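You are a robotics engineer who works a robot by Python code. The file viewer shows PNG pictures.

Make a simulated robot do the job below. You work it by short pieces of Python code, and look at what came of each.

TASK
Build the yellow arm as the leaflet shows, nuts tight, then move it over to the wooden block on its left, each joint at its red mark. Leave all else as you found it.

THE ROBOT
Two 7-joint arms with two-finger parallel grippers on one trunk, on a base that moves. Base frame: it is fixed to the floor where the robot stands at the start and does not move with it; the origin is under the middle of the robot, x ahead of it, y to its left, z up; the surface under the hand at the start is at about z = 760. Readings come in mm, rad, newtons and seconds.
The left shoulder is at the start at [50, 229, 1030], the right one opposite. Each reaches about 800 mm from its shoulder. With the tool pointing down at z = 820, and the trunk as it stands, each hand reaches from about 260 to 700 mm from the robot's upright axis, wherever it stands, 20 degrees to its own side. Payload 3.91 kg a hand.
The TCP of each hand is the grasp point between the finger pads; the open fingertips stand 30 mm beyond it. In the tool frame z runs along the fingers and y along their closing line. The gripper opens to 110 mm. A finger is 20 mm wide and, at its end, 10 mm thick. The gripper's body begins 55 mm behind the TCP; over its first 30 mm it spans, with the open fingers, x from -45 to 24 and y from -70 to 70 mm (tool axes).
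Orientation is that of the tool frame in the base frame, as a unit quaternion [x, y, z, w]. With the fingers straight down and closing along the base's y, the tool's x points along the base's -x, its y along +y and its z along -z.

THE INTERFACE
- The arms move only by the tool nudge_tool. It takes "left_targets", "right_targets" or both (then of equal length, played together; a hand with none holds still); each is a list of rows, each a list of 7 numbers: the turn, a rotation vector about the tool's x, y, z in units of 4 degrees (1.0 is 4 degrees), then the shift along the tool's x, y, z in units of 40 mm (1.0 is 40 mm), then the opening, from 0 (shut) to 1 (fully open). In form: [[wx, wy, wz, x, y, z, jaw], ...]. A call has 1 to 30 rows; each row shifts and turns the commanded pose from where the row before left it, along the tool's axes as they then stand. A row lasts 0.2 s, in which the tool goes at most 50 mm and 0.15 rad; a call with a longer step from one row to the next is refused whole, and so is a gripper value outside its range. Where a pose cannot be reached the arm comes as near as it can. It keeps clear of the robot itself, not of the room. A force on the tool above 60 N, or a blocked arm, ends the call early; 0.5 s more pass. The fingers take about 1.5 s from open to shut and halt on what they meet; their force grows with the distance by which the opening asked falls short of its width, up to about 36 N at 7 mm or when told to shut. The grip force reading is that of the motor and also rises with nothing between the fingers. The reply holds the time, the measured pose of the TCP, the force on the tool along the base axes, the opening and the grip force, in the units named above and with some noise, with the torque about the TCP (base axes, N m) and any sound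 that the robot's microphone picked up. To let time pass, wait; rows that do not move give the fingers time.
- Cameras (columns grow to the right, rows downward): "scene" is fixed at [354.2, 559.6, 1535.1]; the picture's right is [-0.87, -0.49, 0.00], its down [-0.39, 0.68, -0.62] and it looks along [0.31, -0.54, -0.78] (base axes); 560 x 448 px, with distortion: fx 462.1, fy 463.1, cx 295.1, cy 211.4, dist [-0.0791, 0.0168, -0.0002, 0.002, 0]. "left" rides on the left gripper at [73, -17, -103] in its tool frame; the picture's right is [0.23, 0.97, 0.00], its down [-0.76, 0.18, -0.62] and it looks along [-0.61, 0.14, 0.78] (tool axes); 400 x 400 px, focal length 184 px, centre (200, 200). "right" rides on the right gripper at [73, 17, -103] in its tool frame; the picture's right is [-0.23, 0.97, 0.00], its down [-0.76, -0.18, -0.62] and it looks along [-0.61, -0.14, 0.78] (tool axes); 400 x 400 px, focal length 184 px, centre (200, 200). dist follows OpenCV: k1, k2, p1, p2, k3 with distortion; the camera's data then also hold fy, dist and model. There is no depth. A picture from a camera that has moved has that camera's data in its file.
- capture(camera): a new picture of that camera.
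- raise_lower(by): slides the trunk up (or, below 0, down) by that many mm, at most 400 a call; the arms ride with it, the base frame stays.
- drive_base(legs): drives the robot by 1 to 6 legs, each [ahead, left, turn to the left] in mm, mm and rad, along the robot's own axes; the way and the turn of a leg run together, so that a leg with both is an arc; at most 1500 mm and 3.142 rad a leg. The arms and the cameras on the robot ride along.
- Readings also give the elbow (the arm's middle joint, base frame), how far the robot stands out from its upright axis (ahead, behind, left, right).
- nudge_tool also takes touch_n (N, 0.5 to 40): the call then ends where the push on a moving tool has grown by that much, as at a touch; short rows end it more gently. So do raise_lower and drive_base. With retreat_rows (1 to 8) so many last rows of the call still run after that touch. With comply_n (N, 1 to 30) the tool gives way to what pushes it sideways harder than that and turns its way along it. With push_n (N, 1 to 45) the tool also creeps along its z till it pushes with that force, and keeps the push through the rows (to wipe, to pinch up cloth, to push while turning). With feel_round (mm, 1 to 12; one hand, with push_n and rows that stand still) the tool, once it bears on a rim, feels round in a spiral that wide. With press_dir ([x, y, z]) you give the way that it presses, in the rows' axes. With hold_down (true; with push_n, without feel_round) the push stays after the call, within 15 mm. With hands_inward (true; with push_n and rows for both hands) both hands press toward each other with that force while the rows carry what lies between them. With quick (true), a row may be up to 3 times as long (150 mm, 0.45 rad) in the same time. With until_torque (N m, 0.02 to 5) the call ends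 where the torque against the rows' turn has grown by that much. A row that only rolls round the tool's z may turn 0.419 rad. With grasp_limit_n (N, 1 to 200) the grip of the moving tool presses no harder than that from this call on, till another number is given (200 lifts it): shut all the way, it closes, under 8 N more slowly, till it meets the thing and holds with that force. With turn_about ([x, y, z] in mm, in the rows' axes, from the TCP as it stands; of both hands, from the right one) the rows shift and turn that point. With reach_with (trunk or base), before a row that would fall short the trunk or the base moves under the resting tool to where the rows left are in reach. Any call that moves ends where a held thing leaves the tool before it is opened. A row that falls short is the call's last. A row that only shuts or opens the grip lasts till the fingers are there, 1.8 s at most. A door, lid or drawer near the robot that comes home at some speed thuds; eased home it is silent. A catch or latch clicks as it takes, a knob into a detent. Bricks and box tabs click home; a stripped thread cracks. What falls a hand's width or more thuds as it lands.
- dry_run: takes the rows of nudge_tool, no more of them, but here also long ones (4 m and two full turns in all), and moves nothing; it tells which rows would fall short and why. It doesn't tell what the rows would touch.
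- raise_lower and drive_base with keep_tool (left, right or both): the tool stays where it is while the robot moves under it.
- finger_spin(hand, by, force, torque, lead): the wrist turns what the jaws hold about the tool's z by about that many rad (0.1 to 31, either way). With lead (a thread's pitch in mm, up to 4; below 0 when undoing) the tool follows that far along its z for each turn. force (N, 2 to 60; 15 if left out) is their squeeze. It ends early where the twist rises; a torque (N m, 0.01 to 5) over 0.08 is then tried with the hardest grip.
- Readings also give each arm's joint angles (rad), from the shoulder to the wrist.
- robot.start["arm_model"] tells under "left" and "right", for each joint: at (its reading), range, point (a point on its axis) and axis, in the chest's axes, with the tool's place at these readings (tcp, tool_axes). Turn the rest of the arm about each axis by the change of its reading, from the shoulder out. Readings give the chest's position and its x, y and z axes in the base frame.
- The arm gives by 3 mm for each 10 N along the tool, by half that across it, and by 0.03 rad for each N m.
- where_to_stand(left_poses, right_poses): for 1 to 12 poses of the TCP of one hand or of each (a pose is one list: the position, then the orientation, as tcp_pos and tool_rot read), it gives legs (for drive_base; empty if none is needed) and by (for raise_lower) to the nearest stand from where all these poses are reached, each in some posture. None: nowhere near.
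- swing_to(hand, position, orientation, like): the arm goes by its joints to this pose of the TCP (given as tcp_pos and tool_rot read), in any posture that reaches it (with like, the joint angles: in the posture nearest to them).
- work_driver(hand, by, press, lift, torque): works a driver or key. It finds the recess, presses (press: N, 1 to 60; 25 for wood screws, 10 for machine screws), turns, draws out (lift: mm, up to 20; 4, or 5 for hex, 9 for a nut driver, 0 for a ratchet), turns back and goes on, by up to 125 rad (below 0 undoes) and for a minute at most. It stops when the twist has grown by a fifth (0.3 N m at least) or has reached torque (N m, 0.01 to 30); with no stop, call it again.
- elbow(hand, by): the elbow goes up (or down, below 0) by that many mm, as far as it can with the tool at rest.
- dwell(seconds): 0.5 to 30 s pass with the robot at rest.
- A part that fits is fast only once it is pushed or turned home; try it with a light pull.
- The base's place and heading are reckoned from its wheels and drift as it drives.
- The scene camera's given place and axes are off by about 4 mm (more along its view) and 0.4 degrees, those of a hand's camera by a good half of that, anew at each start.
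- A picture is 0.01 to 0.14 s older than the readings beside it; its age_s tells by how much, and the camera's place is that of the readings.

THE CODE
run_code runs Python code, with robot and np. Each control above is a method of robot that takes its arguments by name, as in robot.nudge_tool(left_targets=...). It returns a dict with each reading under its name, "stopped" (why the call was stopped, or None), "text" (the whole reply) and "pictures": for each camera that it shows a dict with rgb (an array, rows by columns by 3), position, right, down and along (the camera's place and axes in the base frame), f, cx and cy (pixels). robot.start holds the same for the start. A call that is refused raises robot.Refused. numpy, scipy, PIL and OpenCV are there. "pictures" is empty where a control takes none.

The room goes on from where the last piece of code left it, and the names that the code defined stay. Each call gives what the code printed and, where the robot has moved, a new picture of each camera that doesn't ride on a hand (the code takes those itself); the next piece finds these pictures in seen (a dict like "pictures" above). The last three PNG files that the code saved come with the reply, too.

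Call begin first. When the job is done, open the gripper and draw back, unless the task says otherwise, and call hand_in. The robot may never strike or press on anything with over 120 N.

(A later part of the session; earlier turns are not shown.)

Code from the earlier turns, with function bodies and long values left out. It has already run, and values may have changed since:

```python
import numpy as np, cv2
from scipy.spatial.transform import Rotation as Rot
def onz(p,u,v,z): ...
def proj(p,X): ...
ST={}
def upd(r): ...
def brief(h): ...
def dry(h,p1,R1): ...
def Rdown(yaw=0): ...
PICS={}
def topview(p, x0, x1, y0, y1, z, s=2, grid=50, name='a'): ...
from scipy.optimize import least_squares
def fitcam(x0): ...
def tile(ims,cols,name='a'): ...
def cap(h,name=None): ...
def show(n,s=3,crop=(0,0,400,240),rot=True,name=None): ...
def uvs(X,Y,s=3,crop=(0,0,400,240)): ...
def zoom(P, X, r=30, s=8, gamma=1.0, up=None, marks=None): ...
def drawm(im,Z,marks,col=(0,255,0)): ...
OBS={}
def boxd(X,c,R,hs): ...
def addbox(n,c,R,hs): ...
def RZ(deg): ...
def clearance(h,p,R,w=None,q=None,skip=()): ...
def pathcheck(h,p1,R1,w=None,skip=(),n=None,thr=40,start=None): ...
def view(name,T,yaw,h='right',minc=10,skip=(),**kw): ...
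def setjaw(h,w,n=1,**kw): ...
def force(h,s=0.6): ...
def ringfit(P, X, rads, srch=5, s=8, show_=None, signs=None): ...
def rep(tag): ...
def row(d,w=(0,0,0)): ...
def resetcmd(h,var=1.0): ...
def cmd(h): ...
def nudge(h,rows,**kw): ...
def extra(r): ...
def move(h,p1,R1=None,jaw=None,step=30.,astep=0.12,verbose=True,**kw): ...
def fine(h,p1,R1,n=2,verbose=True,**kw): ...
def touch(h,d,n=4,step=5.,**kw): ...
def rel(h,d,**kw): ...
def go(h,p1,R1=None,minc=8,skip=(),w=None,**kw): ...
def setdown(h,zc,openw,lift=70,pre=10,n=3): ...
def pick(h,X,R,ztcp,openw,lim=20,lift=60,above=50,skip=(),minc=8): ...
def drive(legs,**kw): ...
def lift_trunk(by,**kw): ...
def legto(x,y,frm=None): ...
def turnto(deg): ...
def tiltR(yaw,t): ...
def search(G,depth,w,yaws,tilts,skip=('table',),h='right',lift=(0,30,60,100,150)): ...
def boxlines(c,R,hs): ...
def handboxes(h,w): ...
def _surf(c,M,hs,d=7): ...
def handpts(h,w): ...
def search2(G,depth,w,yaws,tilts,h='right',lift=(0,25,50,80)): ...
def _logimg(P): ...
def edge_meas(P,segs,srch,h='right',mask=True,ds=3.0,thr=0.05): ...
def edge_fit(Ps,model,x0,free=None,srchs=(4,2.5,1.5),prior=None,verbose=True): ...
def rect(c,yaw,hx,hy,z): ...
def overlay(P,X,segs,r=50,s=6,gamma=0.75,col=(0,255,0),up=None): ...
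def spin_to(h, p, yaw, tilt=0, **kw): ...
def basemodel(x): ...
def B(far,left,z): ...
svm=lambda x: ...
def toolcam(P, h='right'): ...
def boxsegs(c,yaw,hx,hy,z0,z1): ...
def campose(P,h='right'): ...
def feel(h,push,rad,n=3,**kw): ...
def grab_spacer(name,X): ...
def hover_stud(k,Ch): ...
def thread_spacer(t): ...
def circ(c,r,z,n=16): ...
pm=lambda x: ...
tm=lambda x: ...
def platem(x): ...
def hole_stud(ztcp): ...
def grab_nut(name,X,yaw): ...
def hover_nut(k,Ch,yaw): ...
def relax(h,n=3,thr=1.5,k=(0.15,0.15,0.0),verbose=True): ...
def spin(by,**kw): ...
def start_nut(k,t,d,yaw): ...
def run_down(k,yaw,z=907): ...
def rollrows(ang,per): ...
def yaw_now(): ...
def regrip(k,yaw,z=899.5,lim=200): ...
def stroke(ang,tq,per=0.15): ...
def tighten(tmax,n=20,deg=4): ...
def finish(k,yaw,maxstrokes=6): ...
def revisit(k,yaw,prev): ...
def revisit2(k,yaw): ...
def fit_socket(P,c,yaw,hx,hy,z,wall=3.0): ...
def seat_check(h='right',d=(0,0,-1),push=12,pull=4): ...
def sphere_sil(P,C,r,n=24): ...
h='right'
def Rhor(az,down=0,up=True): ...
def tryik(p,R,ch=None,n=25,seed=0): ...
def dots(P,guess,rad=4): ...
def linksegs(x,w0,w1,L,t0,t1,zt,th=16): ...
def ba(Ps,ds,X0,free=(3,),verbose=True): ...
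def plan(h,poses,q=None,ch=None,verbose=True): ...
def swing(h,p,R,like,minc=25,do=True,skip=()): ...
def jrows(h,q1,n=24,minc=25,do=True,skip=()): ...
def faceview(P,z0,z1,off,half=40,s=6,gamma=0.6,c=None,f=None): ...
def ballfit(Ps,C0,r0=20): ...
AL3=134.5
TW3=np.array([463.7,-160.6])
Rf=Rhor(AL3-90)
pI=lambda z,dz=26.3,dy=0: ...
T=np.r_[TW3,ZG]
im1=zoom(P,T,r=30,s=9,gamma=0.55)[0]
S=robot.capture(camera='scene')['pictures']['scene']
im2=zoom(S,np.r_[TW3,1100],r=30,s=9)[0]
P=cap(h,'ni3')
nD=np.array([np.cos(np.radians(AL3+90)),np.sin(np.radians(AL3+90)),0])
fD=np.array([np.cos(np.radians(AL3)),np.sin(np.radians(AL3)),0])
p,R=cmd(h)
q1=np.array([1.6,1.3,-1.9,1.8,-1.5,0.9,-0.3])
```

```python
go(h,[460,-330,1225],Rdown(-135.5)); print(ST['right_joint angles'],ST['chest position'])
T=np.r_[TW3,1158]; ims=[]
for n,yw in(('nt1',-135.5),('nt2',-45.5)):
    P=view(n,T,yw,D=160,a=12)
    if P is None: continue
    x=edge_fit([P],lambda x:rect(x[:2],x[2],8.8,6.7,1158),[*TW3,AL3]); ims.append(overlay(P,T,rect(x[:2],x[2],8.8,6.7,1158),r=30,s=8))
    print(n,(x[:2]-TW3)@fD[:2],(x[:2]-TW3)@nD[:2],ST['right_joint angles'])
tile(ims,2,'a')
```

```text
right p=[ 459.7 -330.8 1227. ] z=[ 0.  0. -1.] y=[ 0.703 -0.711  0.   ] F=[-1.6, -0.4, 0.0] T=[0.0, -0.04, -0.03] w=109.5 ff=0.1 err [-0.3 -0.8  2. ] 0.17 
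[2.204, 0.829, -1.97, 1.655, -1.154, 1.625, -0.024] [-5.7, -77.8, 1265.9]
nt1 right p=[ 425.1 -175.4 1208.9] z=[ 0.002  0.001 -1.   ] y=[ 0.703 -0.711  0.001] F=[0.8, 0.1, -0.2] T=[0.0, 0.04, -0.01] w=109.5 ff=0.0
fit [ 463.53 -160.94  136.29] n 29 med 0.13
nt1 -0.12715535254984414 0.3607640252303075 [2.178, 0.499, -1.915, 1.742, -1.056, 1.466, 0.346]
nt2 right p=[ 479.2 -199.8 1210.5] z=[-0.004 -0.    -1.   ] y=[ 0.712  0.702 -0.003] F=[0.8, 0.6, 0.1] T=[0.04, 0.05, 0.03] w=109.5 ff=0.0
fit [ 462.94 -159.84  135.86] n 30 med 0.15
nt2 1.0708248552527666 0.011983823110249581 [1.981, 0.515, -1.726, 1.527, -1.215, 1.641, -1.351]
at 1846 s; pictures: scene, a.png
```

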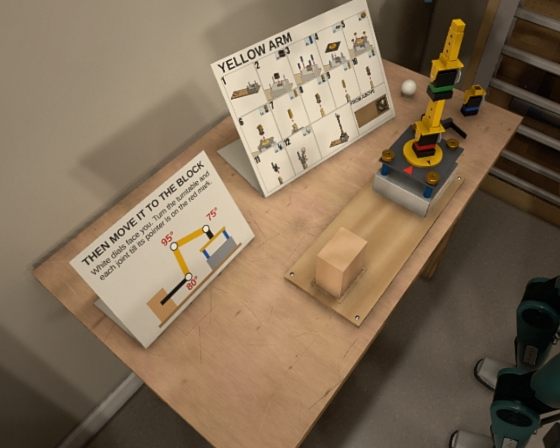

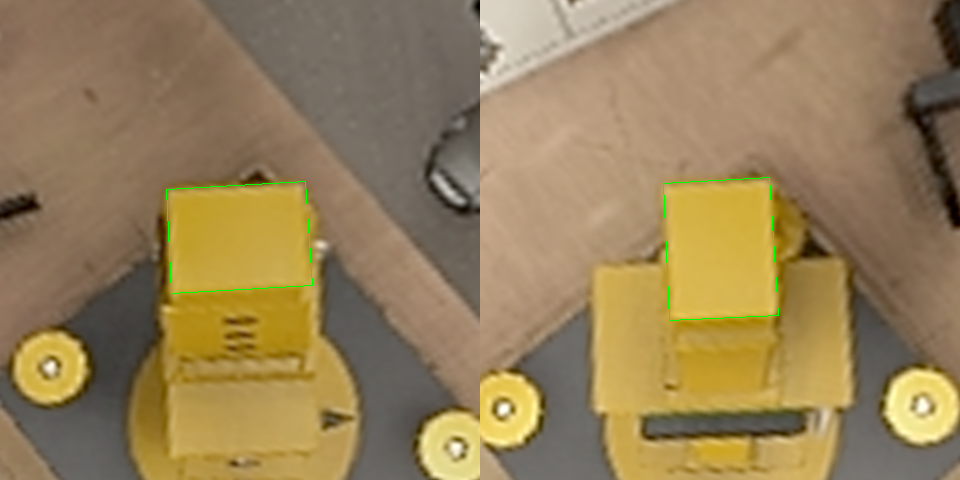

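```python
TW4=np.array([463.4,-160.5]); AL4=135.8
go(h,[470,-330,1225],Rdown(-90)); R=Rdown(-136.3)
go(h,[427,-478,1000],R,jaw=46/110); go(h,[427,-478,892],R); fine(h,[427,-478,890],R,n=3); upd(robot.dwell(seconds=0.5))
P=cap(h,'bl7'); x,im=fit_socket(P,[427,-478],133.7,8.2,7.2,840); im.save('a.png')
Q=toolcam(P); cr=(100,80,300,260); show('bl7',crop=cr,s=5,name='b')
xt=edge_fit([Q],lambda x:rect(x[:2],x[2],8.2,7.2,50)+rect(x[:2],x[2],11.2,10.2,50),[0,0,90.]); print(cmd(h)[0])
```

```text
right p=[ 469.2 -330.4 1225.8] z=[-0.003  0.003 -1.   ] y=[ 1.    -0.003 -0.003] F=[-0.6, -0.9, 0.2] T=[-0.01, -0.02, 0.0] w=109.5 ff=0.0 err [-0.8 -0.4  0.8] 0.28 
right p=[ 425.9 -478.4 1001.8] z=[-0.003 -0.003 -1.   ] y=[ 0.692 -0.722  0.   ] F=[-0.3, 0.2, -0.4] T=[0.03, 0.0, 0.0] w=46.1 ff=0.0 err [-1.1 -0.4  1.8] 0.27 
right p=[ 426.3 -477.1  891.5] z=[-0.003 -0.003 -1.   ] y=[ 0.694 -0.72   0.   ] F=[0.0, -0.4, 0.2] T=[-0.02, 0.01, -0.01] w=46.1 ff=0.0 err [-0.7  0.9 -0.5] 0.35 
   near {'blue': (22, 'finger', np.float64(1.0))}
fine right p=[ 427.1 -478.8  890.3] z=[-0.003 -0.003 -1.   ] y=[ 0.694 -0.72   0.   ] F=[0.6, 0.2, 0.2] T=[-0.01, -0.01, -0.01] w=46.1 ff=0.0 err [ 0.1 -0.8  0.3] 0.35
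fit [ 428.44 -478.02  133.16] n 50 med 0.15
fit [ 1.25  0.49 90.72] n 50 med 0.17
[ 427.026 -478.212  890.079]
at 1853 s; pictures: scene, a.png, b.png
```

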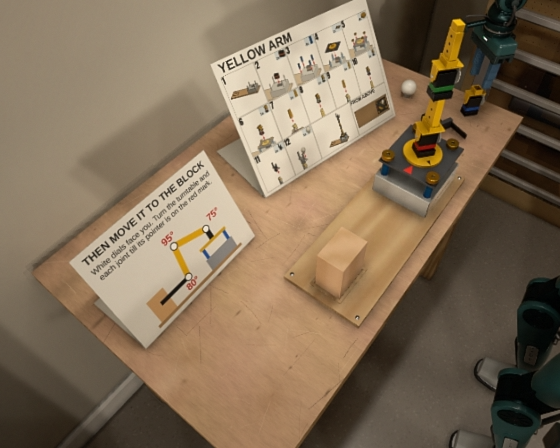

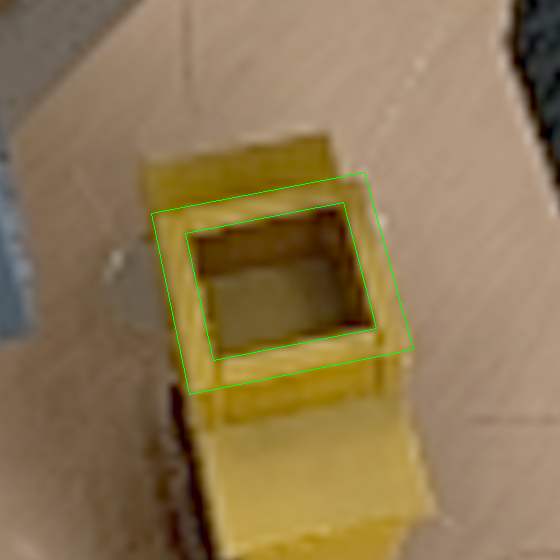

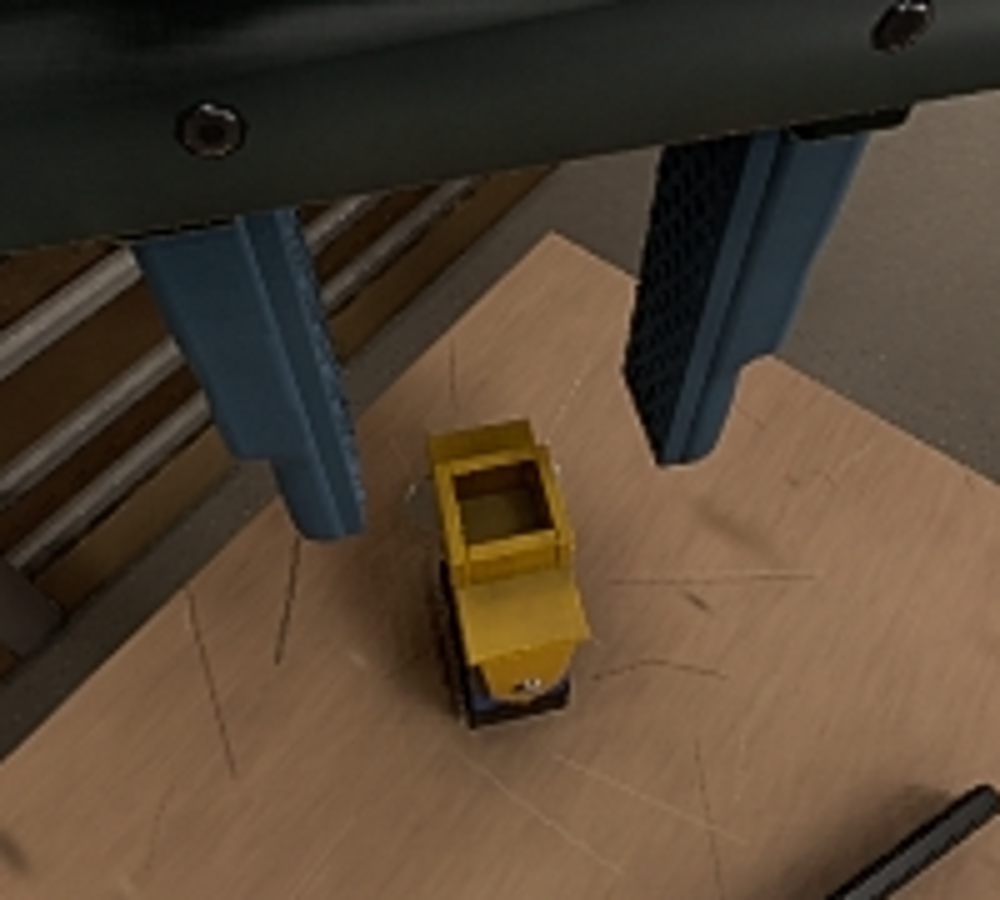

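```python
R=Rdown(-136.7); G=np.array([427.3,-478.0])
GB=pick(h,G,R,795.5,42,lim=200,lift=30,above=80,skip=('blue',),minc=4)
del OBS['blue']
P=cap(h,'bl8'); cr=(80,80,320,300); show('bl8',crop=cr,s=4,name='a')
```

```text
touch none moved [  0.6  -0.9 -80.7] right p=[ 428.1 -478.5  795. ] z=[-0.006 -0.002 -1.   ] y=[ 0.686 -0.727 -0.002] F=[0.0, -0.1, 0.6] T=[0.02, 0.03, 0.01] w=42.5 ff=0.1 
fine right p=[ 428.1 -478.5  795. ] z=[-0.006 -0.002 -1.   ] y=[ 0.686 -0.727 -0.002] F=[0.0, -0.1, 0.6] T=[0.02, 0.03, 0.01] w=42.5 ff=0.1 err [ 0.8 -0.5 -0.5] 0.34
jaw right p=[ 428.2 -478.5  795. ] z=[ 0.001  0.003 -1.   ] y=[ 0.688 -0.726 -0.001] F=[0.2, -0.6, 0.6] T=[-0.01, 0.05, -0.04] w=23.7 ff=36.1 
right p=[ 426.8 -477.2  824.5] z=[ 0.001  0.003 -1.   ] y=[ 0.688 -0.726 -0.001] F=[0.0, 0.1, -0.8] T=[-0.01, -0.02, 0.0] w=23.7 ff=35.8 err [-0.7  0.9 -0.9] 0.26
at 1859 s; pictures: scene, a.png
```

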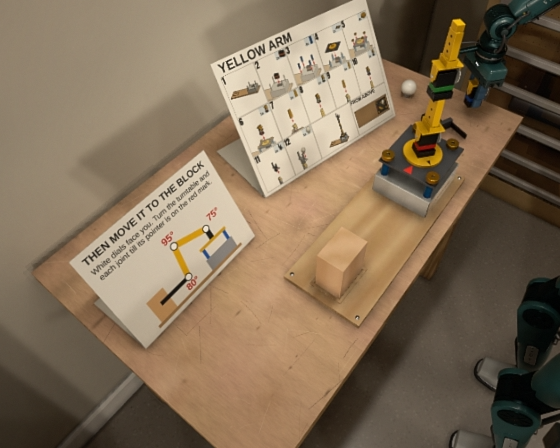

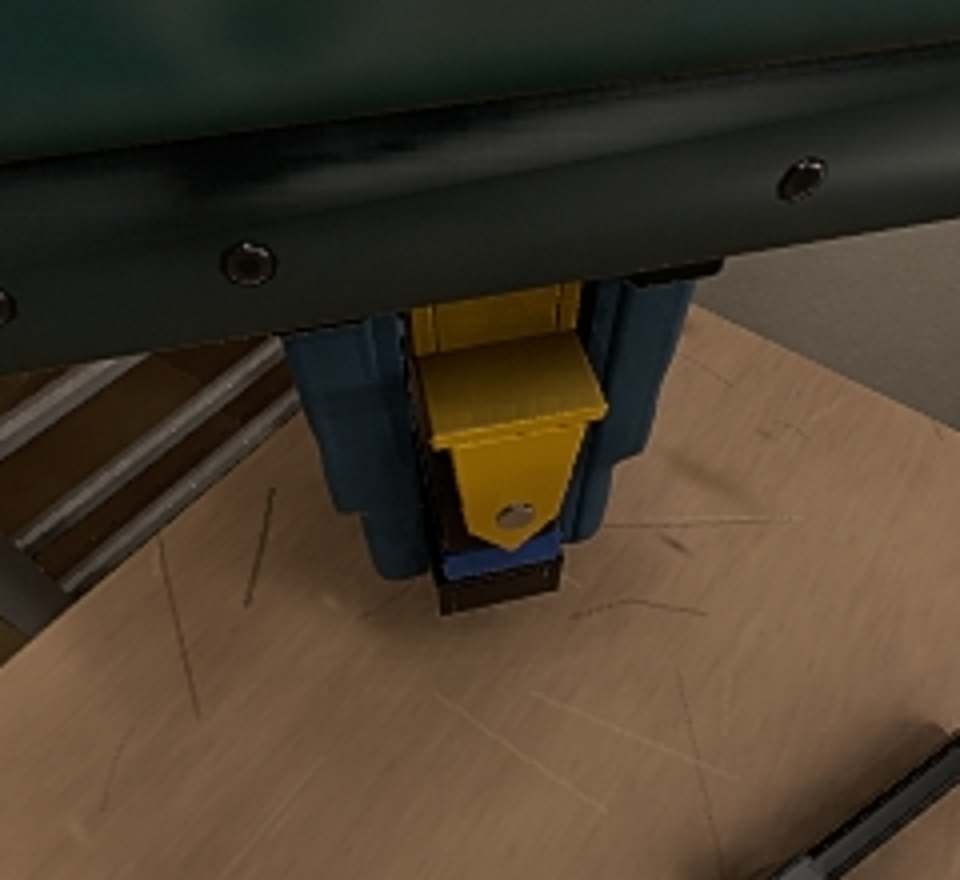

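```python
Q=toolcam(P)
for nm,z,pts in(('flange',-31.7,[(432,434),(607,404)]),('foot',35.3,[(442,615),(559,589)])):
    print(nm,[np.round(onz(Q,*uvs(*a,4,cr),z),1) for a in pts])
Ri=Rdown(AL4-270)
go(h,[440,-450,1000],R,step=25); go(h,[460,-330,1228],Ri,step=25); go(h,[*TW4,1222],Ri,step=20)
fine(h,[*TW4,1204],Ri,n=3); upd(robot.dwell(seconds=0.5)); print(ST['right_joint angles'],ST['chest position'])
P=cap(h,'bi1'); cr=(100,80,300,260); show('bi1',crop=cr,s=5,name='a')
S=robot.capture(camera='scene')['pictures']['scene']; zoom(S,np.r_[TW4,1150],r=50,s=8)[0].save('b.png')
```

```text
flange [array([ 22.4,  11.5, -31.7]), array([ 22.8, -10.5, -31.7])]
foot [array([17.6, 12.3, 35.3]), array([ 17.5, -11.6,  35.3])]
right p=[ 439.1 -449.2 1000.9] z=[-0.001  0.004 -1.   ] y=[ 0.687 -0.726 -0.004] F=[0.3, -0.1, -1.2] T=[0.01, 0.0, -0.05] w=23.7 ff=36.4 err [-0.9  0.8  0.9] 0.26 
right p=[ 458.9 -330.2 1228.1] z=[ 0.  0. -1.] y=[ 0.715 -0.699  0.   ] F=[0.2, 0.7, -0.7] T=[-0.02, 0.01, -0.01] w=23.7 ff=35.4 err [-1.1 -0.2  0.1] 0.15 
right p=[ 460.7 -160.8 1223.2] z=[-0.002 -0.001 -1.   ] y=[ 0.715 -0.699 -0.001] F=[-0.7, 0.4, -1.6] T=[0.02, -0.04, 0.0] w=23.7 ff=36.4 err [-2.7 -0.3  1.2] 0.19 
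   near {'nlink': (33, 'finger', np.float64(1.0))}
fine right p=[ 465.  -160.2 1204. ] z=[ 0.  0. -1.] y=[ 0.715 -0.699  0.   ] F=[0.1, 0.1, 0.0] T=[-0.01, -0.01, 0.0] w=23.7 ff=35.9 err [1.6 0.3 0. ] 0.15
[2.035, 0.426, -1.808, 1.557, -1.15, 1.546, 0.281] [-5.0, -77.3, 1267.1]
at 1868 s; pictures: scene, a.png, b.png
```

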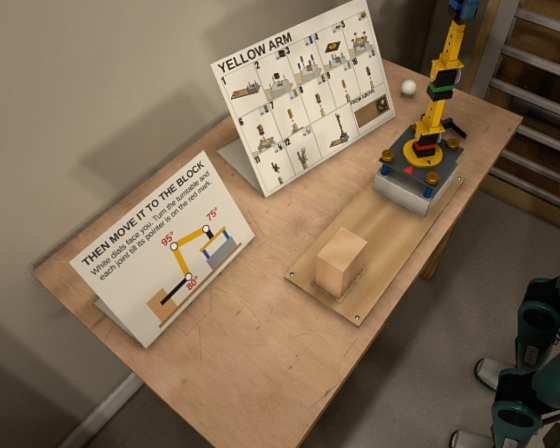

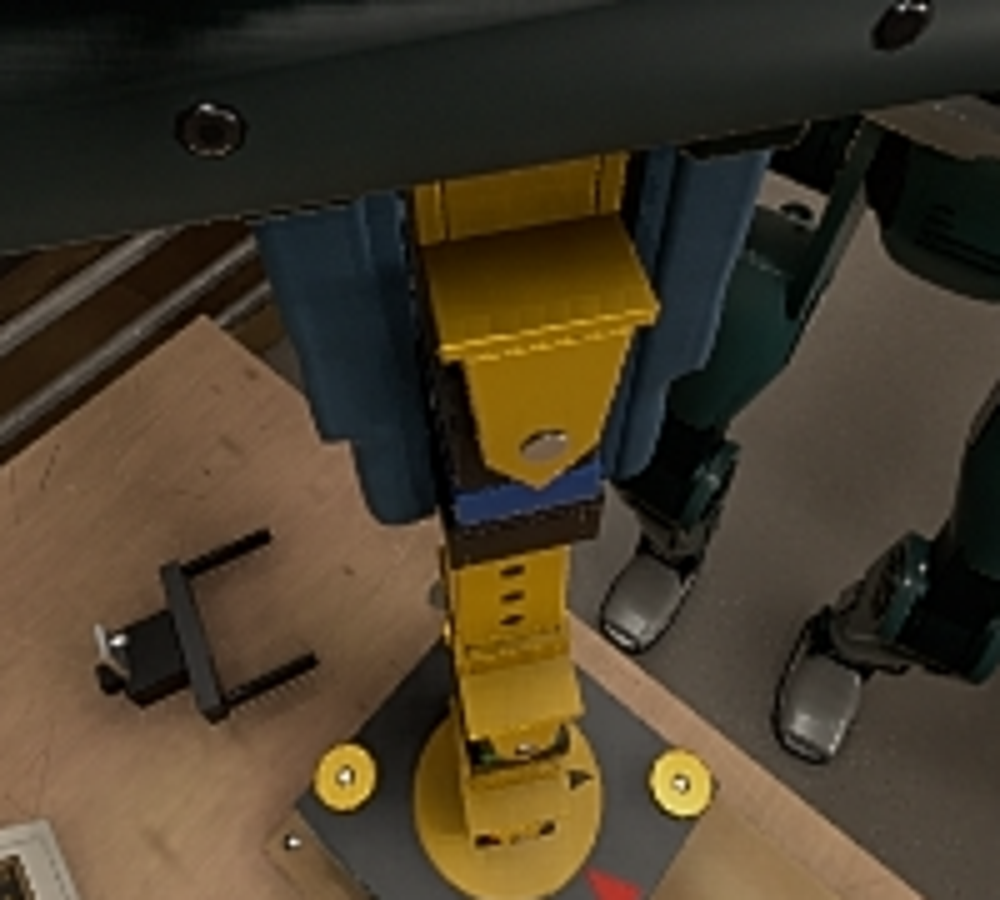

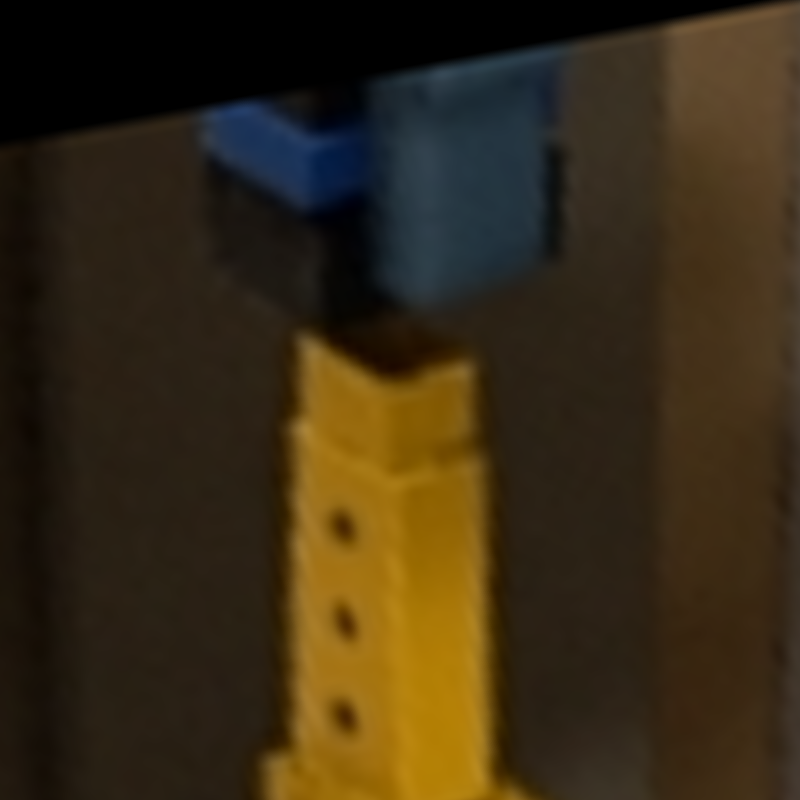

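```python
Q=toolcam(P)
dd=dots(P,[uvs(512,571,5,cr),uvs(512,597,5,cr),uvs(511,620,5,cr)],rad=2)
for a,z in zip(dd,(1135,1121.2,1107.6)): print(np.round(onz(Q,*a,1204-z),2))
fine(h,[*TW4,1197],Ri,n=2)
r=touch(h,[0,0,-20],n=4,step=0.8); print(force(h))
P=cap(h,'bi2'); show('bi2',crop=cr,s=5,name='a')
S=robot.capture(camera='scene')['pictures']['scene']; zoom(S,np.r_[TW4,1150],r=50,s=8)[0].save('b.png')
```

```text
[ 7.05 -0.29 69.  ]
[ 7.03 -0.4  82.8 ]
[ 7.08 -0.33 96.4 ]
fine right p=[ 464.8 -161.1 1195.4] z=[ 0.  0. -1.] y=[ 0.715 -0.699  0.   ] F=[-0.5, -0.2, -1.1] T=[0.03, 0.03, 0.0] w=23.7 ff=35.8 err [ 1.4 -0.6 -1.6] 0.15
touch stopped in row 24 (right hand): the force on the tool change moved [ -0.5   1.6 -15.5] right p=[ 464.3 -159.5 1179.9] z=[ 0.  0. -1.] y=[ 0.715 -0.699  0.   ] F=[0.1, 1.2, 1.1] T=[0.03, -0.02, 0.01] w=23.7 ff=36.2 
(array([0.2, 0.1, 1.3]), array([0.03, 0.  , 0.01]))
at 1875 s; pictures: scene, a.png, b.png
```

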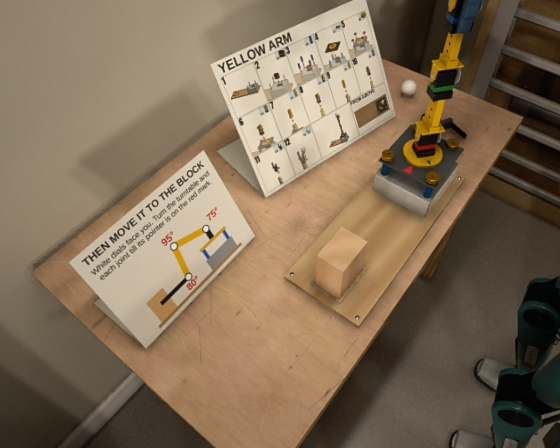

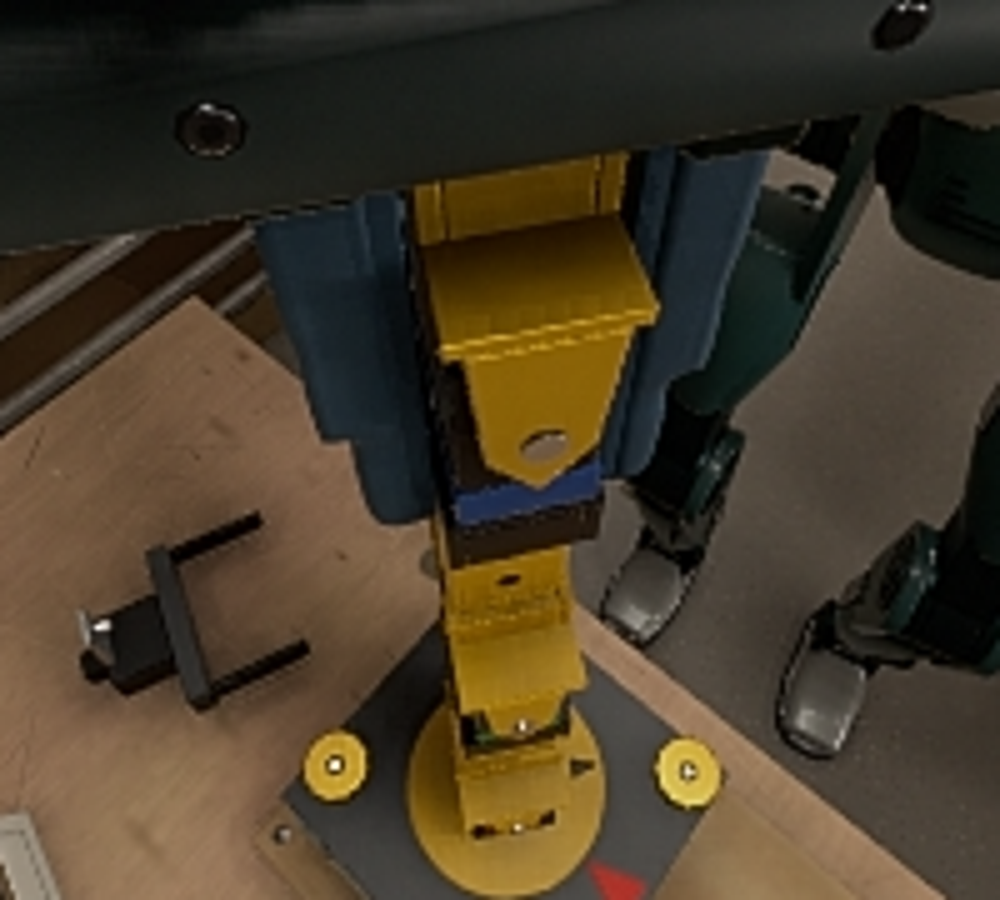

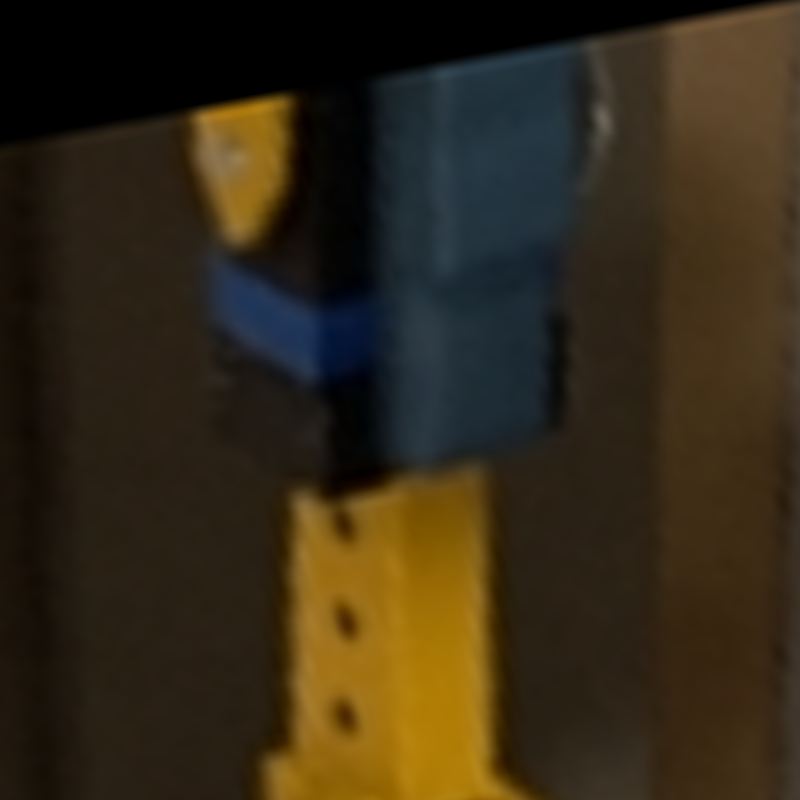

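```python
seat_check(h,d=(0,0,-1),push=12,pull=4); print(brief(h))
```

```text
touch stopped in row 10 (right hand): the force on the tool change moved [ 0.  -0.5  0.3] right p=[ 464.4 -159.9 1180.2] z=[-0.001  0.008 -1.   ] y=[ 0.714 -0.7   -0.007] F=[0.2, -0.1, 0.9] T=[0.06, 0.02, 0.02] w=23.7 ff=35.6 heard: snap
touch stopped in row 6 (right hand): the force on the tool changed moved [0.3 0.1 0. ] right p=[ 464.7 -159.8 1180.2] z=[-0.005  0.007 -1.   ] y=[ 0.715 -0.699 -0.008] F=[-0.5, 0.4, -0.8] T=[0.04, 0.02, 0.0] w=23.7 ff=36.3 
pushed -0.3 pull held
relax [-0.2  0.1 -0.6] [0.14 0.11 0.01] [ 464.4 -159.4 1180.2]
right p=[ 464.4 -159.4 1180.2] z=[-0.003  0.001 -1.   ] y=[ 0.715 -0.699 -0.003] F=[-0.2, 0.1, -0.6] T=[0.14, 0.11, 0.01] w=23.7 ff=35.5
at 1880 s; pictures: scene
```

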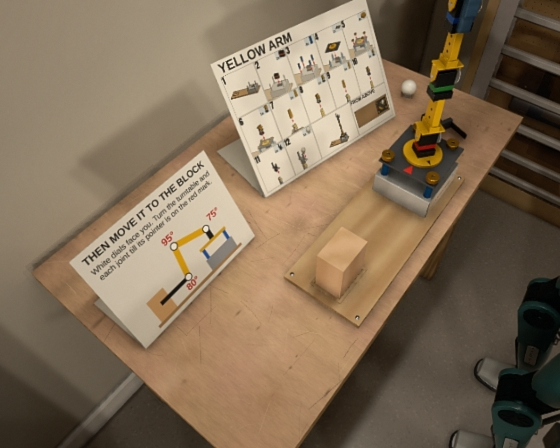

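```python
setjaw(h,32); setjaw(h,54)
ZB=1225.0
print(dry(h,cmd(h)[0]+[0,0,95],cmd(h)[1]))
rel(h,[0,0,95],step=12)
addbox('blue',[*TW4,ZB-40],RZ(AL4),[19,24,40])
upd(robot.dwell(seconds=0.5)); P=cap(h,'bt0'); x,im0=fit_socket(P,TW4,AL4,8.2,7.2,ZB)
setjaw(h,110)
T=np.r_[TW4,ZB]; ims=[im0]
for n,yw in(('bt1',-134),('bt2',-44)):
    P=view(n,T,yw,D=160,a=12)
    if P is not None:
        x,im=fit_socket(P,TW4,AL4,8.2,7.2,ZB); ims.append(im); print(n,(x[:2]-TW4)@fD[:2],(x[:2]-TW4)@nD[:2],ST['right_joint angles'])
tile([i.resize((400,400)) for i in ims],3,'a')
```

```text
jaw right p=[ 464.9 -160.6 1180.7] z=[-0.003  0.001 -1.   ] y=[ 0.715 -0.699 -0.003] F=[-0.9, 0.3, 0.4] T=[0.01, -0.01, -0.01] w=31.6 ff=0.1 
jaw right p=[ 464.8 -160.5 1180.7] z=[-0.003  0.001 -1.   ] y=[ 0.715 -0.699 -0.003] F=[-0.4, 0.6, 0.1] T=[0.03, 0.0, 0.02] w=53.4 ff=0.1 
every row is in reach
right p=[ 465.8 -160.7 1276.7] z=[-0.003  0.001 -1.   ] y=[ 0.717 -0.697 -0.003] F=[-0.6, -0.4, 0.5] T=[0.04, 0.01, -0.01] w=53.4 ff=0.0 err [ 1.4 -1.3  1.5] 0.15 
fit [ 464.01 -160.81  135.71] n 49 med 0.1
jaw right p=[ 465.9 -160.8 1276.5] z=[-0.003  0.001 -1.   ] y=[ 0.715 -0.699 -0.003] F=[-1.2, -0.6, -0.9] T=[0.0, 0.01, -0.02] w=110.0 ff=0.0 
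bt1 right p=[ 421.8 -179.1 1278.4] z=[ 0.005  0.004 -1.   ] y=[ 0.721 -0.693  0.001] F=[-0.2, -0.8, 0.4] T=[0.02, 0.03, -0.01] w=110.0 ff=0.0
fit [ 463.19 -161.84  135.6 ] n 65 med 0.28
bt1 -0.8072882104549124 1.08779465192044 [2.173, 0.51, -1.723, 1.641, -1.042, 1.681, 0.321]
bt2 right p=[ 479.7 -201.2 1279.9] z=[ 0.006 -0.    -1.   ] y=[0.697 0.717 0.004] F=[0.5, -0.6, -0.6] T=[-0.03, -0.01, 0.01] w=110.0 ff=0.2
fit [ 463.1  -160.81  135.34] n 63 med 0.29
bt2 -0.009904199451870682 0.4331652527549432 [1.991, 0.476, -1.546, 1.41, -1.232, 1.838, -1.382]
at 1890 s; pictures: scene, a.png
```

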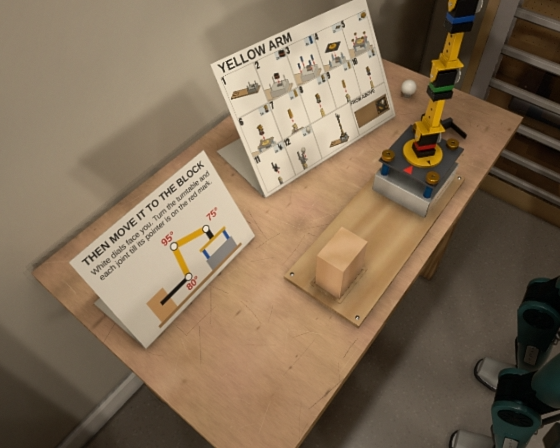

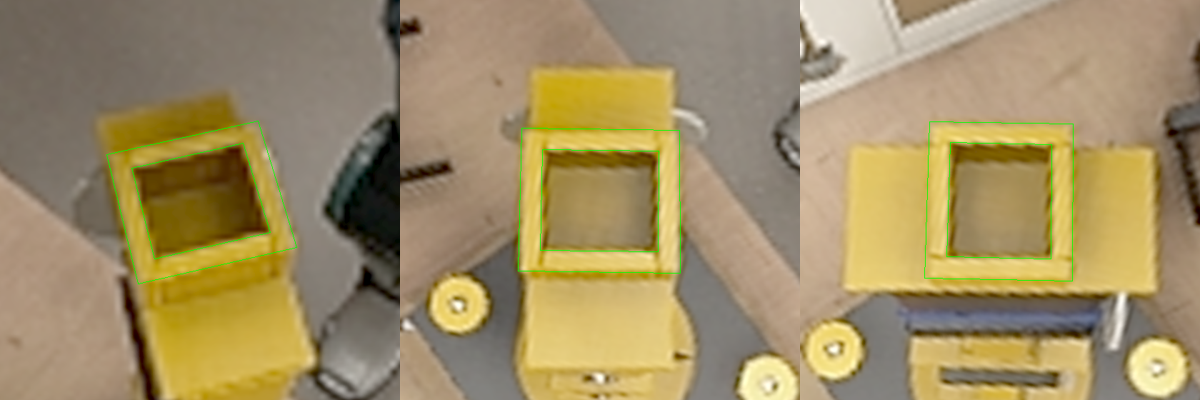

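```python
TW5=np.array([463.4,-161.2]); AL5=135.5
go(h,[490,-350,1280],Rdown(-44)); go(h,[490,-420,960],Rdown(-30))
C0=[490,-375,775]
view('cl2',C0,-30,D=170,a=12)
view('cl3',C0,-120,D=170,a=12)
view('cl4',C0,-210,D=170,a=15)
tile([topview(PICS[n],400,540,-430,-290,780,s=4,grid=20,name=None) for n in('cl2','cl3','cl4') if n in PICS],3,'a')
```

```text
right p=[ 489.4 -349.4 1281.5] z=[ 0.007  0.001 -1.   ] y=[0.697 0.717 0.006] F=[0.2, 0.6, -1.0] T=[-0.01, -0.01, -0.01] w=110.0 ff=0.1 err [-0.6  0.6  1.5] 0.44 
   near {'blue': (37, 'finger', np.float64(0.14))}
right p=[ 488.6 -419.5  958.6] z=[ 0.  0. -1.] y=[0.5   0.866 0.   ] F=[0.2, -0.1, 0.6] T=[0.0, 0.0, 0.02] w=110.0 ff=0.1 err [-1.4  0.5 -1.4] 0.02 
cl2 right p=[ 515.1 -407.2  839.8] z=[ 0.001  0.004 -1.   ] y=[0.502 0.865 0.004] F=[0.0, -0.4, -0.1] T=[-0.02, 0.0, 0.01] w=110.0 ff=0.1
cl3 NOT DONE [ 456.45  -399.11   838.285] too close {'claw': (18, 'finger', np.float64(0.85)), 'clawb': (1, 'finger', np.float64(0.62))}
cl4 NOT DONE [ 473.385 -345.777  836.207] too close {'leaf1': (33, 'finger', np.float64(0.19)), 'claw': (16, 'finger', np.float64(0.92)), 'clawb': (5, 'finger', np.float64(0.65)), 'ball': (37, 'finger', np.float64(0.46))}
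at 1896 s; pictures: scene, a.png
```

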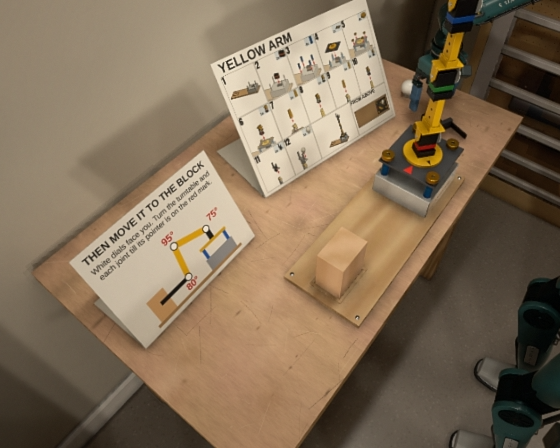

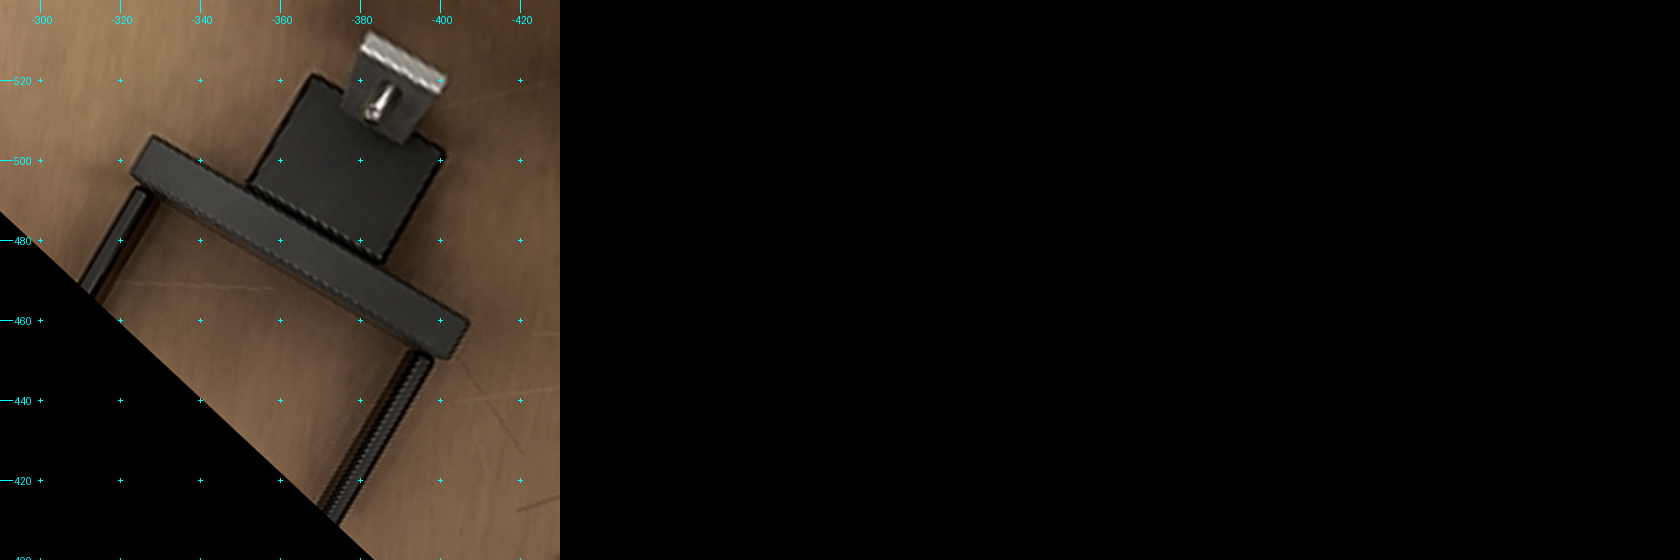

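```python
rel(h,[0,0,45])
view('cl3',C0,-120,D=200,a=12)
view('cl4',C0,-210,D=200,a=15)
go(h,[450,-440,900],Rdown(-290))
view('cl5',[492,-380,778],-300,D=170,a=10,tilt=45)
if 'cl5' in PICS: zoom(PICS['cl5'],[485,-372,778],r=80,s=6,gamma=0.6)[0].save('b.png')
tile([topview(PICS[n],395,545,-430,-280,780,s=4,grid=20,name=None) for n in('cl3','cl4') if n in PICS],2,'a'); print(ST['right_joint angles'])
```

```text
right p=[ 514.7 -409.8  885.4] z=[ 0.001  0.002 -1.   ] y=[0.5   0.866 0.002] F=[-0.2, 0.5, 0.0] T=[0.04, -0.01, 0.03] w=110.0 ff=0.1 err [ 0.1 -1.9  1.7] 0.1 
cl3 right p=[ 459.3 -395.2  867.8] z=[-0.001 -0.003 -1.   ] y=[ 0.866 -0.5    0.001] F=[0.8, 0.5, 0.0] T=[0.04, -0.01, 0.02] w=110.0 ff=0.1
cl4 right p=[ 480.5 -351.3  865.1] z=[ 0.001  0.002 -1.   ] y=[-0.499 -0.867 -0.002] F=[-0.7, -0.8, 0.4] T=[-0.03, 0.01, 0.03] w=110.0 ff=0.0
right p=[ 450.2 -439.9  898.7] z=[-0.002 -0.004 -1.   ] y=[-0.938  0.345  0.001] F=[0.3, -0.8, 0.9] T=[0.02, -0.01, 0.02] w=110.0 ff=0.1 err [ 0.2  0.1 -1.3] 0.33 
   near {'clawb': (39, 'finger', np.float64(0.36))}
cl5 right p=[ 499.9 -401.6  853.7] z=[ 0.353  0.609 -0.711] y=[-0.867  0.498 -0.004] F=[0.3, -0.2, -0.1] T=[-0.01, -0.03, -0.04] w=110.0 ff=0.0
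[0.81, 1.011, -1.349, 1.222, -0.853, 0.675, 1.662]
at 1909 s; pictures: scene, b.png, a.png
```

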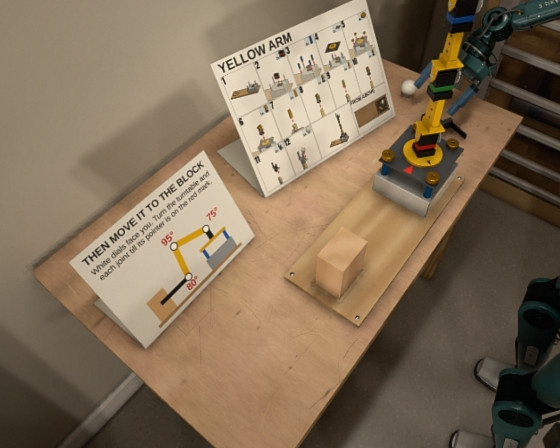

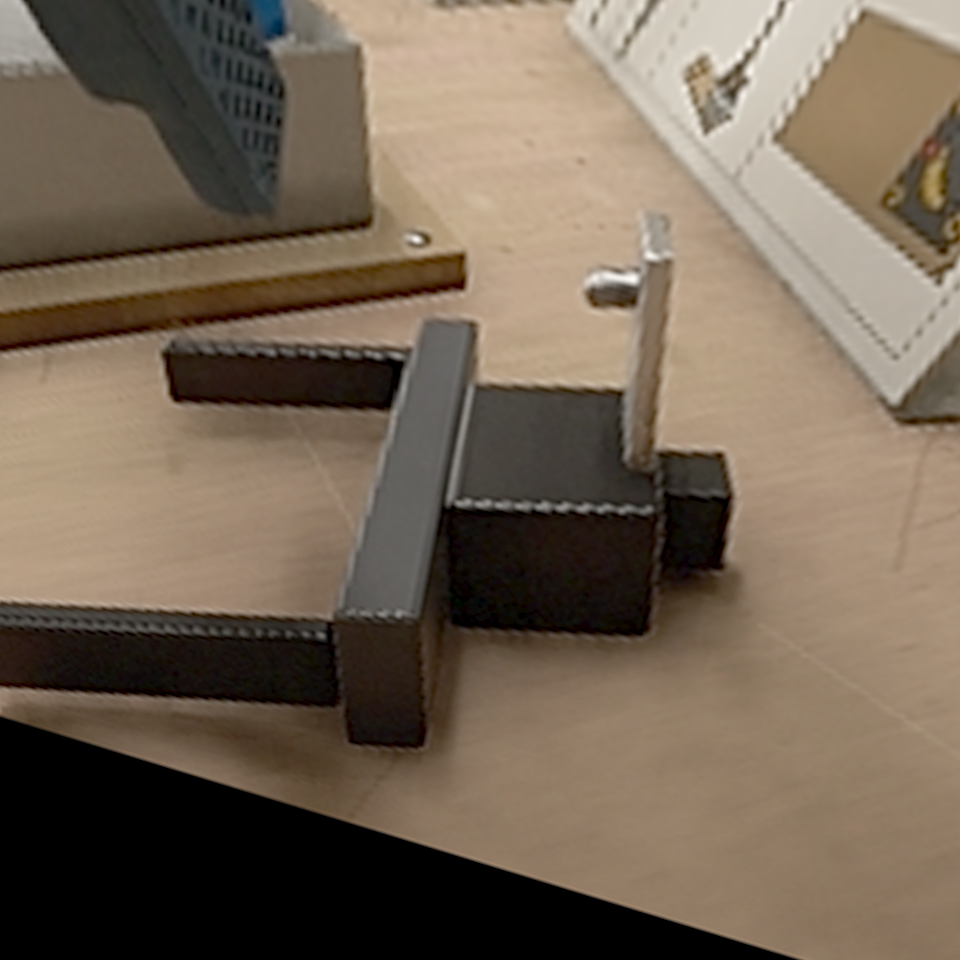

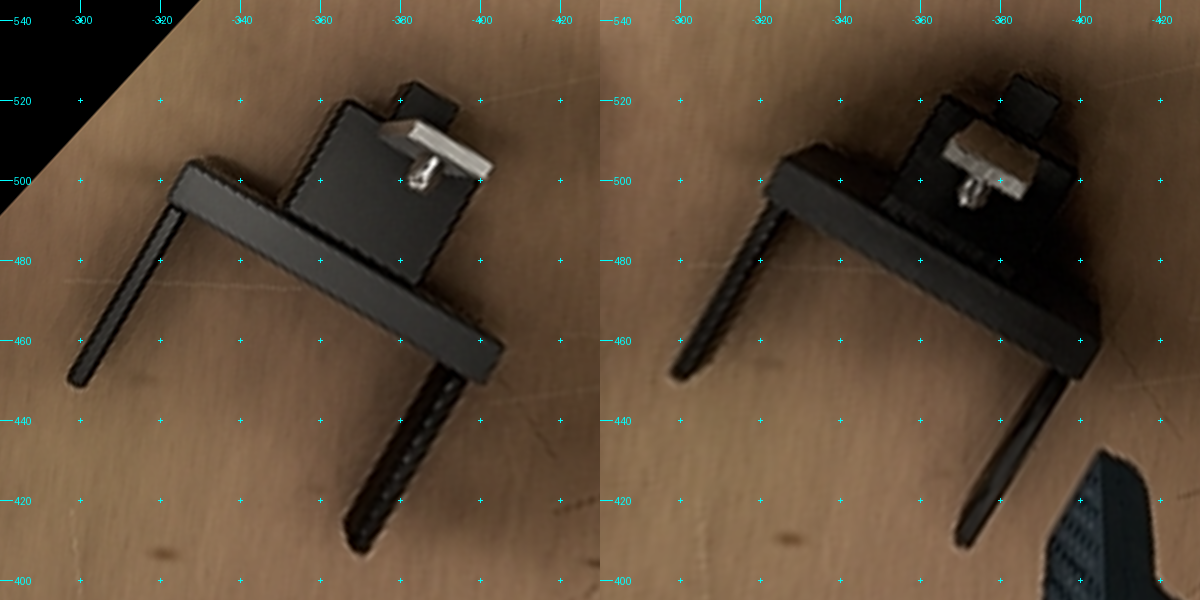

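```python
def clawframe(x):
    M=RZ(x[3])@Rot.from_euler('y',x[4],degrees=True).as_matrix(); return np.array(x[:3]),M   # cols: u (prongs), v, w (bracket side)
def cbox(u0,u1,v0,v1,w0,w1):
    P=lambda a,b,c:np.array([(u0,u1)[a],(v0,v1)[b],(w0,w1)[c]],float)
    E=[]
    for a in(0,1):
        for b in(0,1):
            E+=[((P(0,a,b),P(1,a,b)),[(1,a),(2,b)]),((P(a,0,b),P(a,1,b)),[(0,a),(2,b)]),((P(a,b,0),P(a,b,1)),[(0,a),(1,b)])]
    return E
def clawboxes(x):
    bw,bl,bt,Bw,Bl,Bt,tw,tl,tt,pl,pv,pt,kw,kh,kt=x[5:20]
    return [(0,bl,-bw/2,bw/2,-bt/2,bt/2),(bl,bl+Bl,-Bw/2,Bw/2,-Bt/2,Bt/2),(-tl,0,-tw/2,tw/2,-tt/2,tt/2),
            (bl+Bl,bl+Bl+pl,pv-2.5,pv+2.5,-pt/2,pt/2),(bl+Bl,bl+Bl+pl,-pv-2.5,-pv+2.5,-pt/2,pt/2),(0,kt,-kw/2,kw/2,bt/2,kh)]
def hits(c,X,bx):
    d=X-c; lo=np.array(bx[0::2])+0.3; hi=np.array(bx[1::2])-0.3
    with np.errstate(all='ignore'): t0=(lo-c)/d; t1=(hi-c)/d
    a=np.minimum(t0,t1).max(); b=np.maximum(t0,t1).min(); return a<b and a<0.995 and b>0
def clawvis(x,P,frame=None):
    o,M=frame or clawframe(x); c=M.T@(P['position']-o); bs=clawboxes(x); V=[]
    for i,bx in enumerate(bs):
        for j,((A,B_),fs) in enumerate(cbox(*bx)):
            if not any((c[k]>bx[2*k+1]) if s else (c[k]<bx[2*k]) for k,s in fs): continue
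            for t0,t1 in((0,1/3),(1/3,2/3),(2/3,1)):
                if any(hits(c,A+(B_-A)*t,b2) for b2 in bs for t in(t0+.03,(t0+t1)/2,t1-.03)): continue
                V.append((i,j,t0,t1))
    return V
def clawsegs(x,V,frame=None):
    o,M=frame or clawframe(x); E=[cbox(*b) for b in clawboxes(x)]; S=[]
    for i,j,t0,t1 in V:
        A,B_=E[i][j][0]; S.append((o+M@(A+(B_-A)*t0),o+M@(A+(B_-A)*t1)))
    return S
def clawfit(Ps,x0,free,srchs=(4,2.5,1.5,1.5),frame=clawframe,pr=0.05):
    x=np.array(x0,float)
    for sr in srchs:
        Vs=[clawvis(x,P,frame(x)) for P in Ps]; Ms=[edge_meas(P,clawsegs(x,V,frame(x)),sr) for P,V in zip(Ps,Vs)]
        def res(y):
            xx=x.copy(); xx[free]=y[:len(free)]; r=[]
            for k,(P,V,m) in enumerate(zip(Ps,Vs,Ms)):
                S=np.array(clawsegs(xx,V,frame(xx))); si=np.array([a[0] for a in m]); f=np.array([a[1] for a in m])[:,None]
                uv=proj(P,S[si,0]*(1-f)+S[si,1]*f)
                if len(Ps)>1: uv=uv+y[len(free)+2*k:len(free)+2*k+2]
                r.append(((uv-np.array([a[2] for a in m]))*np.array([a[3] for a in m])).sum(1))
            r.append((y[:len(free)]-np.array(x0,float)[free])*pr); r.append(y[len(free):]*0.5)
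            return np.concatenate(r)
        s=least_squares(res,np.r_[x[free],np.zeros(2*len(Ps) if len(Ps)>1 else 0)],loss='cauchy',f_scale=0.4*sr/1.5); x[free]=s.x[:len(free)]
    print(np.round(x,1),np.round(s.x[len(free):],1),len(s.fun),np.median(np.abs(s.fun)).round(2)); return x
xc0=[511,-383.5,772,149.5,0, 38,31,24, 90,10,20, 14,11,16, 53,41,14, 20,48,4]
Ps=[PICS[n] for n in('cl2','cl3','cl4','cl5')]
xc=clawfit(Ps,xc0,list(range(20)))
tile([overlay(P,[485,-368,778],clawsegs(xc,clawvis(xc,P)),r=70,s=4,gamma=0.6) for P in Ps],2,'a')
```

```text
[ 510.6 -383.2  771.7  149.7    0.2   38.9   32.5   24.5   90.6   10.5   24.8   13.9   13.3   15.    53.7   41.6   12.5   17.2   48.     3.7] [-0.6  0.2 -0.8 -0.1 -0.8 -0.1 -0.1  0.3] 1368 0.21
at 1909 s; pictures: a.png
```

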